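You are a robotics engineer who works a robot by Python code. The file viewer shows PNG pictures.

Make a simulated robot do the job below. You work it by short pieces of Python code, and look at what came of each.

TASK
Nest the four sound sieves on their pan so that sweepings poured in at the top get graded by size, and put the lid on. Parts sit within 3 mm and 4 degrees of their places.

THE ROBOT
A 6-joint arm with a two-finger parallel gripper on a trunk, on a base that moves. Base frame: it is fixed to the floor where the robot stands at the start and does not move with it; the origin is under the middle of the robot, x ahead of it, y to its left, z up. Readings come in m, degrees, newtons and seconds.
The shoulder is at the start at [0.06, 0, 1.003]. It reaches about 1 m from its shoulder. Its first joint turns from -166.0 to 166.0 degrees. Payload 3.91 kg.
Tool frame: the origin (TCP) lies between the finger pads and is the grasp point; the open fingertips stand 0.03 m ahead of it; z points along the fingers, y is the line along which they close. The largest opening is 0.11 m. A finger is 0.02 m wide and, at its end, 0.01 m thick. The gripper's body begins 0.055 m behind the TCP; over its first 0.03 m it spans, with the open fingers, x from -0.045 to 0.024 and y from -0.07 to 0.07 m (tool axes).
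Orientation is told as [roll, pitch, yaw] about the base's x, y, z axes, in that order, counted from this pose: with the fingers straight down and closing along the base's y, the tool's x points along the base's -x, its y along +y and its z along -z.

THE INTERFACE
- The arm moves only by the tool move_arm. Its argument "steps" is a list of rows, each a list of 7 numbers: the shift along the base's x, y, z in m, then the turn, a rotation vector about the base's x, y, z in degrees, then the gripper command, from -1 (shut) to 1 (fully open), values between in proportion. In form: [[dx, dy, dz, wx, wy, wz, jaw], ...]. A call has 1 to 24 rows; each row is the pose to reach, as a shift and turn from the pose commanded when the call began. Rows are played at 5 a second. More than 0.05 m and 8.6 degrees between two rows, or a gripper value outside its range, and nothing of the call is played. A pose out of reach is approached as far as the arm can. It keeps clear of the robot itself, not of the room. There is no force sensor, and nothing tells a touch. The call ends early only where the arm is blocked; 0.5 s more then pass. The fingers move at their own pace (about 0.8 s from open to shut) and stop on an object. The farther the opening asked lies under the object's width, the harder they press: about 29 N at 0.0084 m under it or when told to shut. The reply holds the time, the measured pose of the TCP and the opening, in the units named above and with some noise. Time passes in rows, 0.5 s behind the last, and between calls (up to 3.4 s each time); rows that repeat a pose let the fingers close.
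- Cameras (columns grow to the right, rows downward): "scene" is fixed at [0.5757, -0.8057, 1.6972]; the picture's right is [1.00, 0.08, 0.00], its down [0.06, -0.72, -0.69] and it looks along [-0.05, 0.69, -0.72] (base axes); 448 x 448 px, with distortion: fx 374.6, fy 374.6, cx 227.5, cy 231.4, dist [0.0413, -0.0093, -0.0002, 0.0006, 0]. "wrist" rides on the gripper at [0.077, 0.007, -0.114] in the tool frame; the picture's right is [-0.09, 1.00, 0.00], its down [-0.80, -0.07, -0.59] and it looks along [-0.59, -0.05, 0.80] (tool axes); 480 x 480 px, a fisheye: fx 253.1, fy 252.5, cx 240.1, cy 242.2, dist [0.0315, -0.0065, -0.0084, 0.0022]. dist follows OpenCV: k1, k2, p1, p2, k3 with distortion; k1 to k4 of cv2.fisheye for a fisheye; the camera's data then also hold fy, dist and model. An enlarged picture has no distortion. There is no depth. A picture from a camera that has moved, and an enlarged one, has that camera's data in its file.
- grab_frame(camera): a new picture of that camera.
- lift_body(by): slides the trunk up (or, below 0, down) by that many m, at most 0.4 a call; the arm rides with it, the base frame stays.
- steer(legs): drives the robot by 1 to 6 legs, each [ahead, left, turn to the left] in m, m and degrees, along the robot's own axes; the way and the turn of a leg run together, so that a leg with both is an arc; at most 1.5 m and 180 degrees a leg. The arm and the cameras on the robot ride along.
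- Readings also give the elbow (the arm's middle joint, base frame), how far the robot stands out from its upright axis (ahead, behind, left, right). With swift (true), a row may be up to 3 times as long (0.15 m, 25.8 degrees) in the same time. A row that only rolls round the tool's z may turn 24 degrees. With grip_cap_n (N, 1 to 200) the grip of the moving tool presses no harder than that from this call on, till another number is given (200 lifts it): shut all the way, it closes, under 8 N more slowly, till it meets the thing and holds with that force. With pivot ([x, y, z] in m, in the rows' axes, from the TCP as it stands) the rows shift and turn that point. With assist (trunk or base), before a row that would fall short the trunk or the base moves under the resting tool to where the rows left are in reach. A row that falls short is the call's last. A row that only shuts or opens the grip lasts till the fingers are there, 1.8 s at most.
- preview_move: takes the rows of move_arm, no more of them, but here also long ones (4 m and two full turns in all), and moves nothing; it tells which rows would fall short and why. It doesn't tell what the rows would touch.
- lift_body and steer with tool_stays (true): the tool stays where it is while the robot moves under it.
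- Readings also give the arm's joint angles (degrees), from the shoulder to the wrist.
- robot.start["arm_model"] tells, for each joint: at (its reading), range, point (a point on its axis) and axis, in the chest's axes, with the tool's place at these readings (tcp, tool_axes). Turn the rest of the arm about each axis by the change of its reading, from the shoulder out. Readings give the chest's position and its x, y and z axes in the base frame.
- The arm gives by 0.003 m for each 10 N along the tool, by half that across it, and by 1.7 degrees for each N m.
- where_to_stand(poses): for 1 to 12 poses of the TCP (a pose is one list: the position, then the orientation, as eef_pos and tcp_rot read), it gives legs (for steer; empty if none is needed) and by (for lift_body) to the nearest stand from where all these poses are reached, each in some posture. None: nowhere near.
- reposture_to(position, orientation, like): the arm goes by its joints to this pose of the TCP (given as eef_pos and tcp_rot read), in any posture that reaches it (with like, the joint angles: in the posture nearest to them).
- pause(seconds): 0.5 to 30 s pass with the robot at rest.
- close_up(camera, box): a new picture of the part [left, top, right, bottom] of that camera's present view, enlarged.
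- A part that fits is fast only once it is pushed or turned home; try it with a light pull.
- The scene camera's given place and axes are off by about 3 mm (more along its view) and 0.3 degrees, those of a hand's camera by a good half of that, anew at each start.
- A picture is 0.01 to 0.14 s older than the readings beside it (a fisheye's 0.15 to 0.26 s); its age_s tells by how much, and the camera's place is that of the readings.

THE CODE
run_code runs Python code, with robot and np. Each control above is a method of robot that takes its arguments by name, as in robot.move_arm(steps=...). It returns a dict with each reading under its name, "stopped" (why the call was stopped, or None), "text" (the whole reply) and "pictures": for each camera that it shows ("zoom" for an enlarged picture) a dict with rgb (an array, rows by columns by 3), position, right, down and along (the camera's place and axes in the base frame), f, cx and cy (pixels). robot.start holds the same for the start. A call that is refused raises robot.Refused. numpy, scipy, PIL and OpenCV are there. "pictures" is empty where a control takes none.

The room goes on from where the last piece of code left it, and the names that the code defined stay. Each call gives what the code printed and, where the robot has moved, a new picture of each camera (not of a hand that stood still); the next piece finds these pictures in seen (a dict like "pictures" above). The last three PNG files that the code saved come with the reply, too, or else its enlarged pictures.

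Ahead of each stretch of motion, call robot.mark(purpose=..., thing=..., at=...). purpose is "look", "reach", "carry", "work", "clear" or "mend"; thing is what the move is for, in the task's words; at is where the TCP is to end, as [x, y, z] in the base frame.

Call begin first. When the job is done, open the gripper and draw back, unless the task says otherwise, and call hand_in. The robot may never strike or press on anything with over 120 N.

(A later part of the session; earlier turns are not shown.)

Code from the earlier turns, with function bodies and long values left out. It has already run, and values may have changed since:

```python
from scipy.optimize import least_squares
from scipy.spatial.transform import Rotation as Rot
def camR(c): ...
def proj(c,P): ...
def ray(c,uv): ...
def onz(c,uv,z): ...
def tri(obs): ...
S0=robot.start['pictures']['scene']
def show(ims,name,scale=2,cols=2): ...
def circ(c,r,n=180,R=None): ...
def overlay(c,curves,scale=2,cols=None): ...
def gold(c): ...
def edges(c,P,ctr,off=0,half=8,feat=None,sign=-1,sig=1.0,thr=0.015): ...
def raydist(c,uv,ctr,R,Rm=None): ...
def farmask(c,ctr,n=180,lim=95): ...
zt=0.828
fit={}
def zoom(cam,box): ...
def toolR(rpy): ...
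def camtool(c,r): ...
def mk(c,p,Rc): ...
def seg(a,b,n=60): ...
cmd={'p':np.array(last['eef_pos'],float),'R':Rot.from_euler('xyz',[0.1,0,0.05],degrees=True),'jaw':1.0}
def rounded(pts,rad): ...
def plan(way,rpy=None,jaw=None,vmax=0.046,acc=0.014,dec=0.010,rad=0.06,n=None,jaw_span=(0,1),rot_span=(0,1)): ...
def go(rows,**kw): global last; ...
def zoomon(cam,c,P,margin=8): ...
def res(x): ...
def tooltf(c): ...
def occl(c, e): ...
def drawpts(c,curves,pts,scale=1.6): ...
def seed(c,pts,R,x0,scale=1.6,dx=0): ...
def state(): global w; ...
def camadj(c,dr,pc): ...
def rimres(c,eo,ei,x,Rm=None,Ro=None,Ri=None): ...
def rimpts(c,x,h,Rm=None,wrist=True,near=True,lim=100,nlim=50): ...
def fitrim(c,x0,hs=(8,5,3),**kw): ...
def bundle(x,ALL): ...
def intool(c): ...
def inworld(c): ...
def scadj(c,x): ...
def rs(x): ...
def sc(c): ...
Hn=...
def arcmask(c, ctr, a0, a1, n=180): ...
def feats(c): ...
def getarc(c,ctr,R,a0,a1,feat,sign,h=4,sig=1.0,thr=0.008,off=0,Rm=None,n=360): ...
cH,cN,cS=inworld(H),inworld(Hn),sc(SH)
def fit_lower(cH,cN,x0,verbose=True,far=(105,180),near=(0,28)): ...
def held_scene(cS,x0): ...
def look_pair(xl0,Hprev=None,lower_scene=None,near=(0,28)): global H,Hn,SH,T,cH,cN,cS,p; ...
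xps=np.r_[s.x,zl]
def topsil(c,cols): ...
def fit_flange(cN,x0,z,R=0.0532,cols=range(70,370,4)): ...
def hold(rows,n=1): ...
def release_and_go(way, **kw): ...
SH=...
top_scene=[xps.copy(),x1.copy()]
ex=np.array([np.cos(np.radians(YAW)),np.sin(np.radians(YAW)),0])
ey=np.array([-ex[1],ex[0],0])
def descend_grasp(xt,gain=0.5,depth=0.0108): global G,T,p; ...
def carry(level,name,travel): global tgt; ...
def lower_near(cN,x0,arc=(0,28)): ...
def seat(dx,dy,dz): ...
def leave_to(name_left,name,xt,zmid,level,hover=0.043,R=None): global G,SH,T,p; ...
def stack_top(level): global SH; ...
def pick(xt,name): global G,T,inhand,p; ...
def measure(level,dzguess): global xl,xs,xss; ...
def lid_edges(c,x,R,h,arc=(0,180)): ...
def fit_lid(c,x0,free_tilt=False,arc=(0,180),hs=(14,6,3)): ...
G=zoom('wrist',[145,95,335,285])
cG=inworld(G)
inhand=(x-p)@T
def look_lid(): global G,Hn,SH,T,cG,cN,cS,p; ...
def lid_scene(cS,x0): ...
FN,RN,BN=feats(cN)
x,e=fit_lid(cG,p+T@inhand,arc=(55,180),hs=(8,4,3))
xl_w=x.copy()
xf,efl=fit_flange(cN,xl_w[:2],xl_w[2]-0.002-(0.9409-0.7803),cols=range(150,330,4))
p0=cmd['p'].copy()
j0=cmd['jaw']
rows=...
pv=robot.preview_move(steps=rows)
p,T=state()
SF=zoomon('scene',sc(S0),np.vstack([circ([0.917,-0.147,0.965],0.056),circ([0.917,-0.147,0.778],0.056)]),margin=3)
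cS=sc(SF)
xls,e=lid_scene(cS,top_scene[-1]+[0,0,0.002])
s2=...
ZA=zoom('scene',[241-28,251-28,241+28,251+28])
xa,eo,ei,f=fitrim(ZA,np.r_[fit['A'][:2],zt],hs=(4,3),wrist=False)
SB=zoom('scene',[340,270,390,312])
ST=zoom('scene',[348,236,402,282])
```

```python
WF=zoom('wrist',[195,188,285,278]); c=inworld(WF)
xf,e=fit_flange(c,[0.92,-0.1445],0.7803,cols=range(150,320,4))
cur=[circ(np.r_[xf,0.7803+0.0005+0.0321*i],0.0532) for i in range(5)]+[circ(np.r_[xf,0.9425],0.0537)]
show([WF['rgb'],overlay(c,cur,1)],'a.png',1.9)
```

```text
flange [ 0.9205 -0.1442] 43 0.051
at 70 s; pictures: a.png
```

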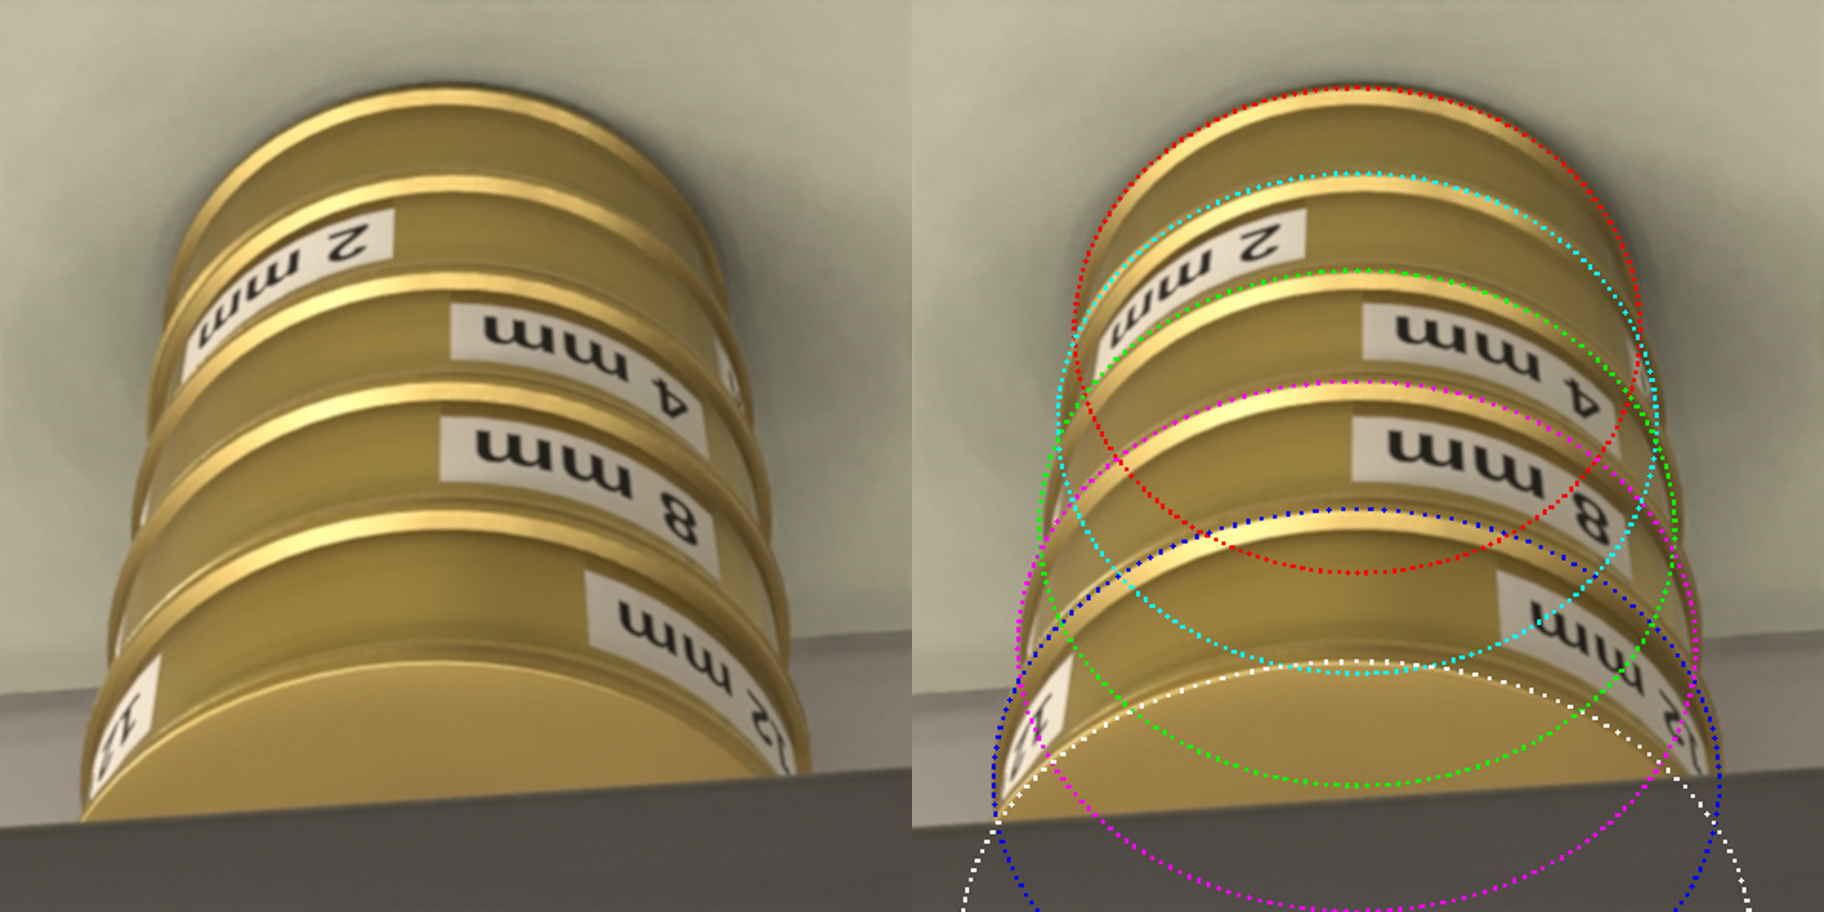

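Request:
hand_in()

```text
Handed in.
```

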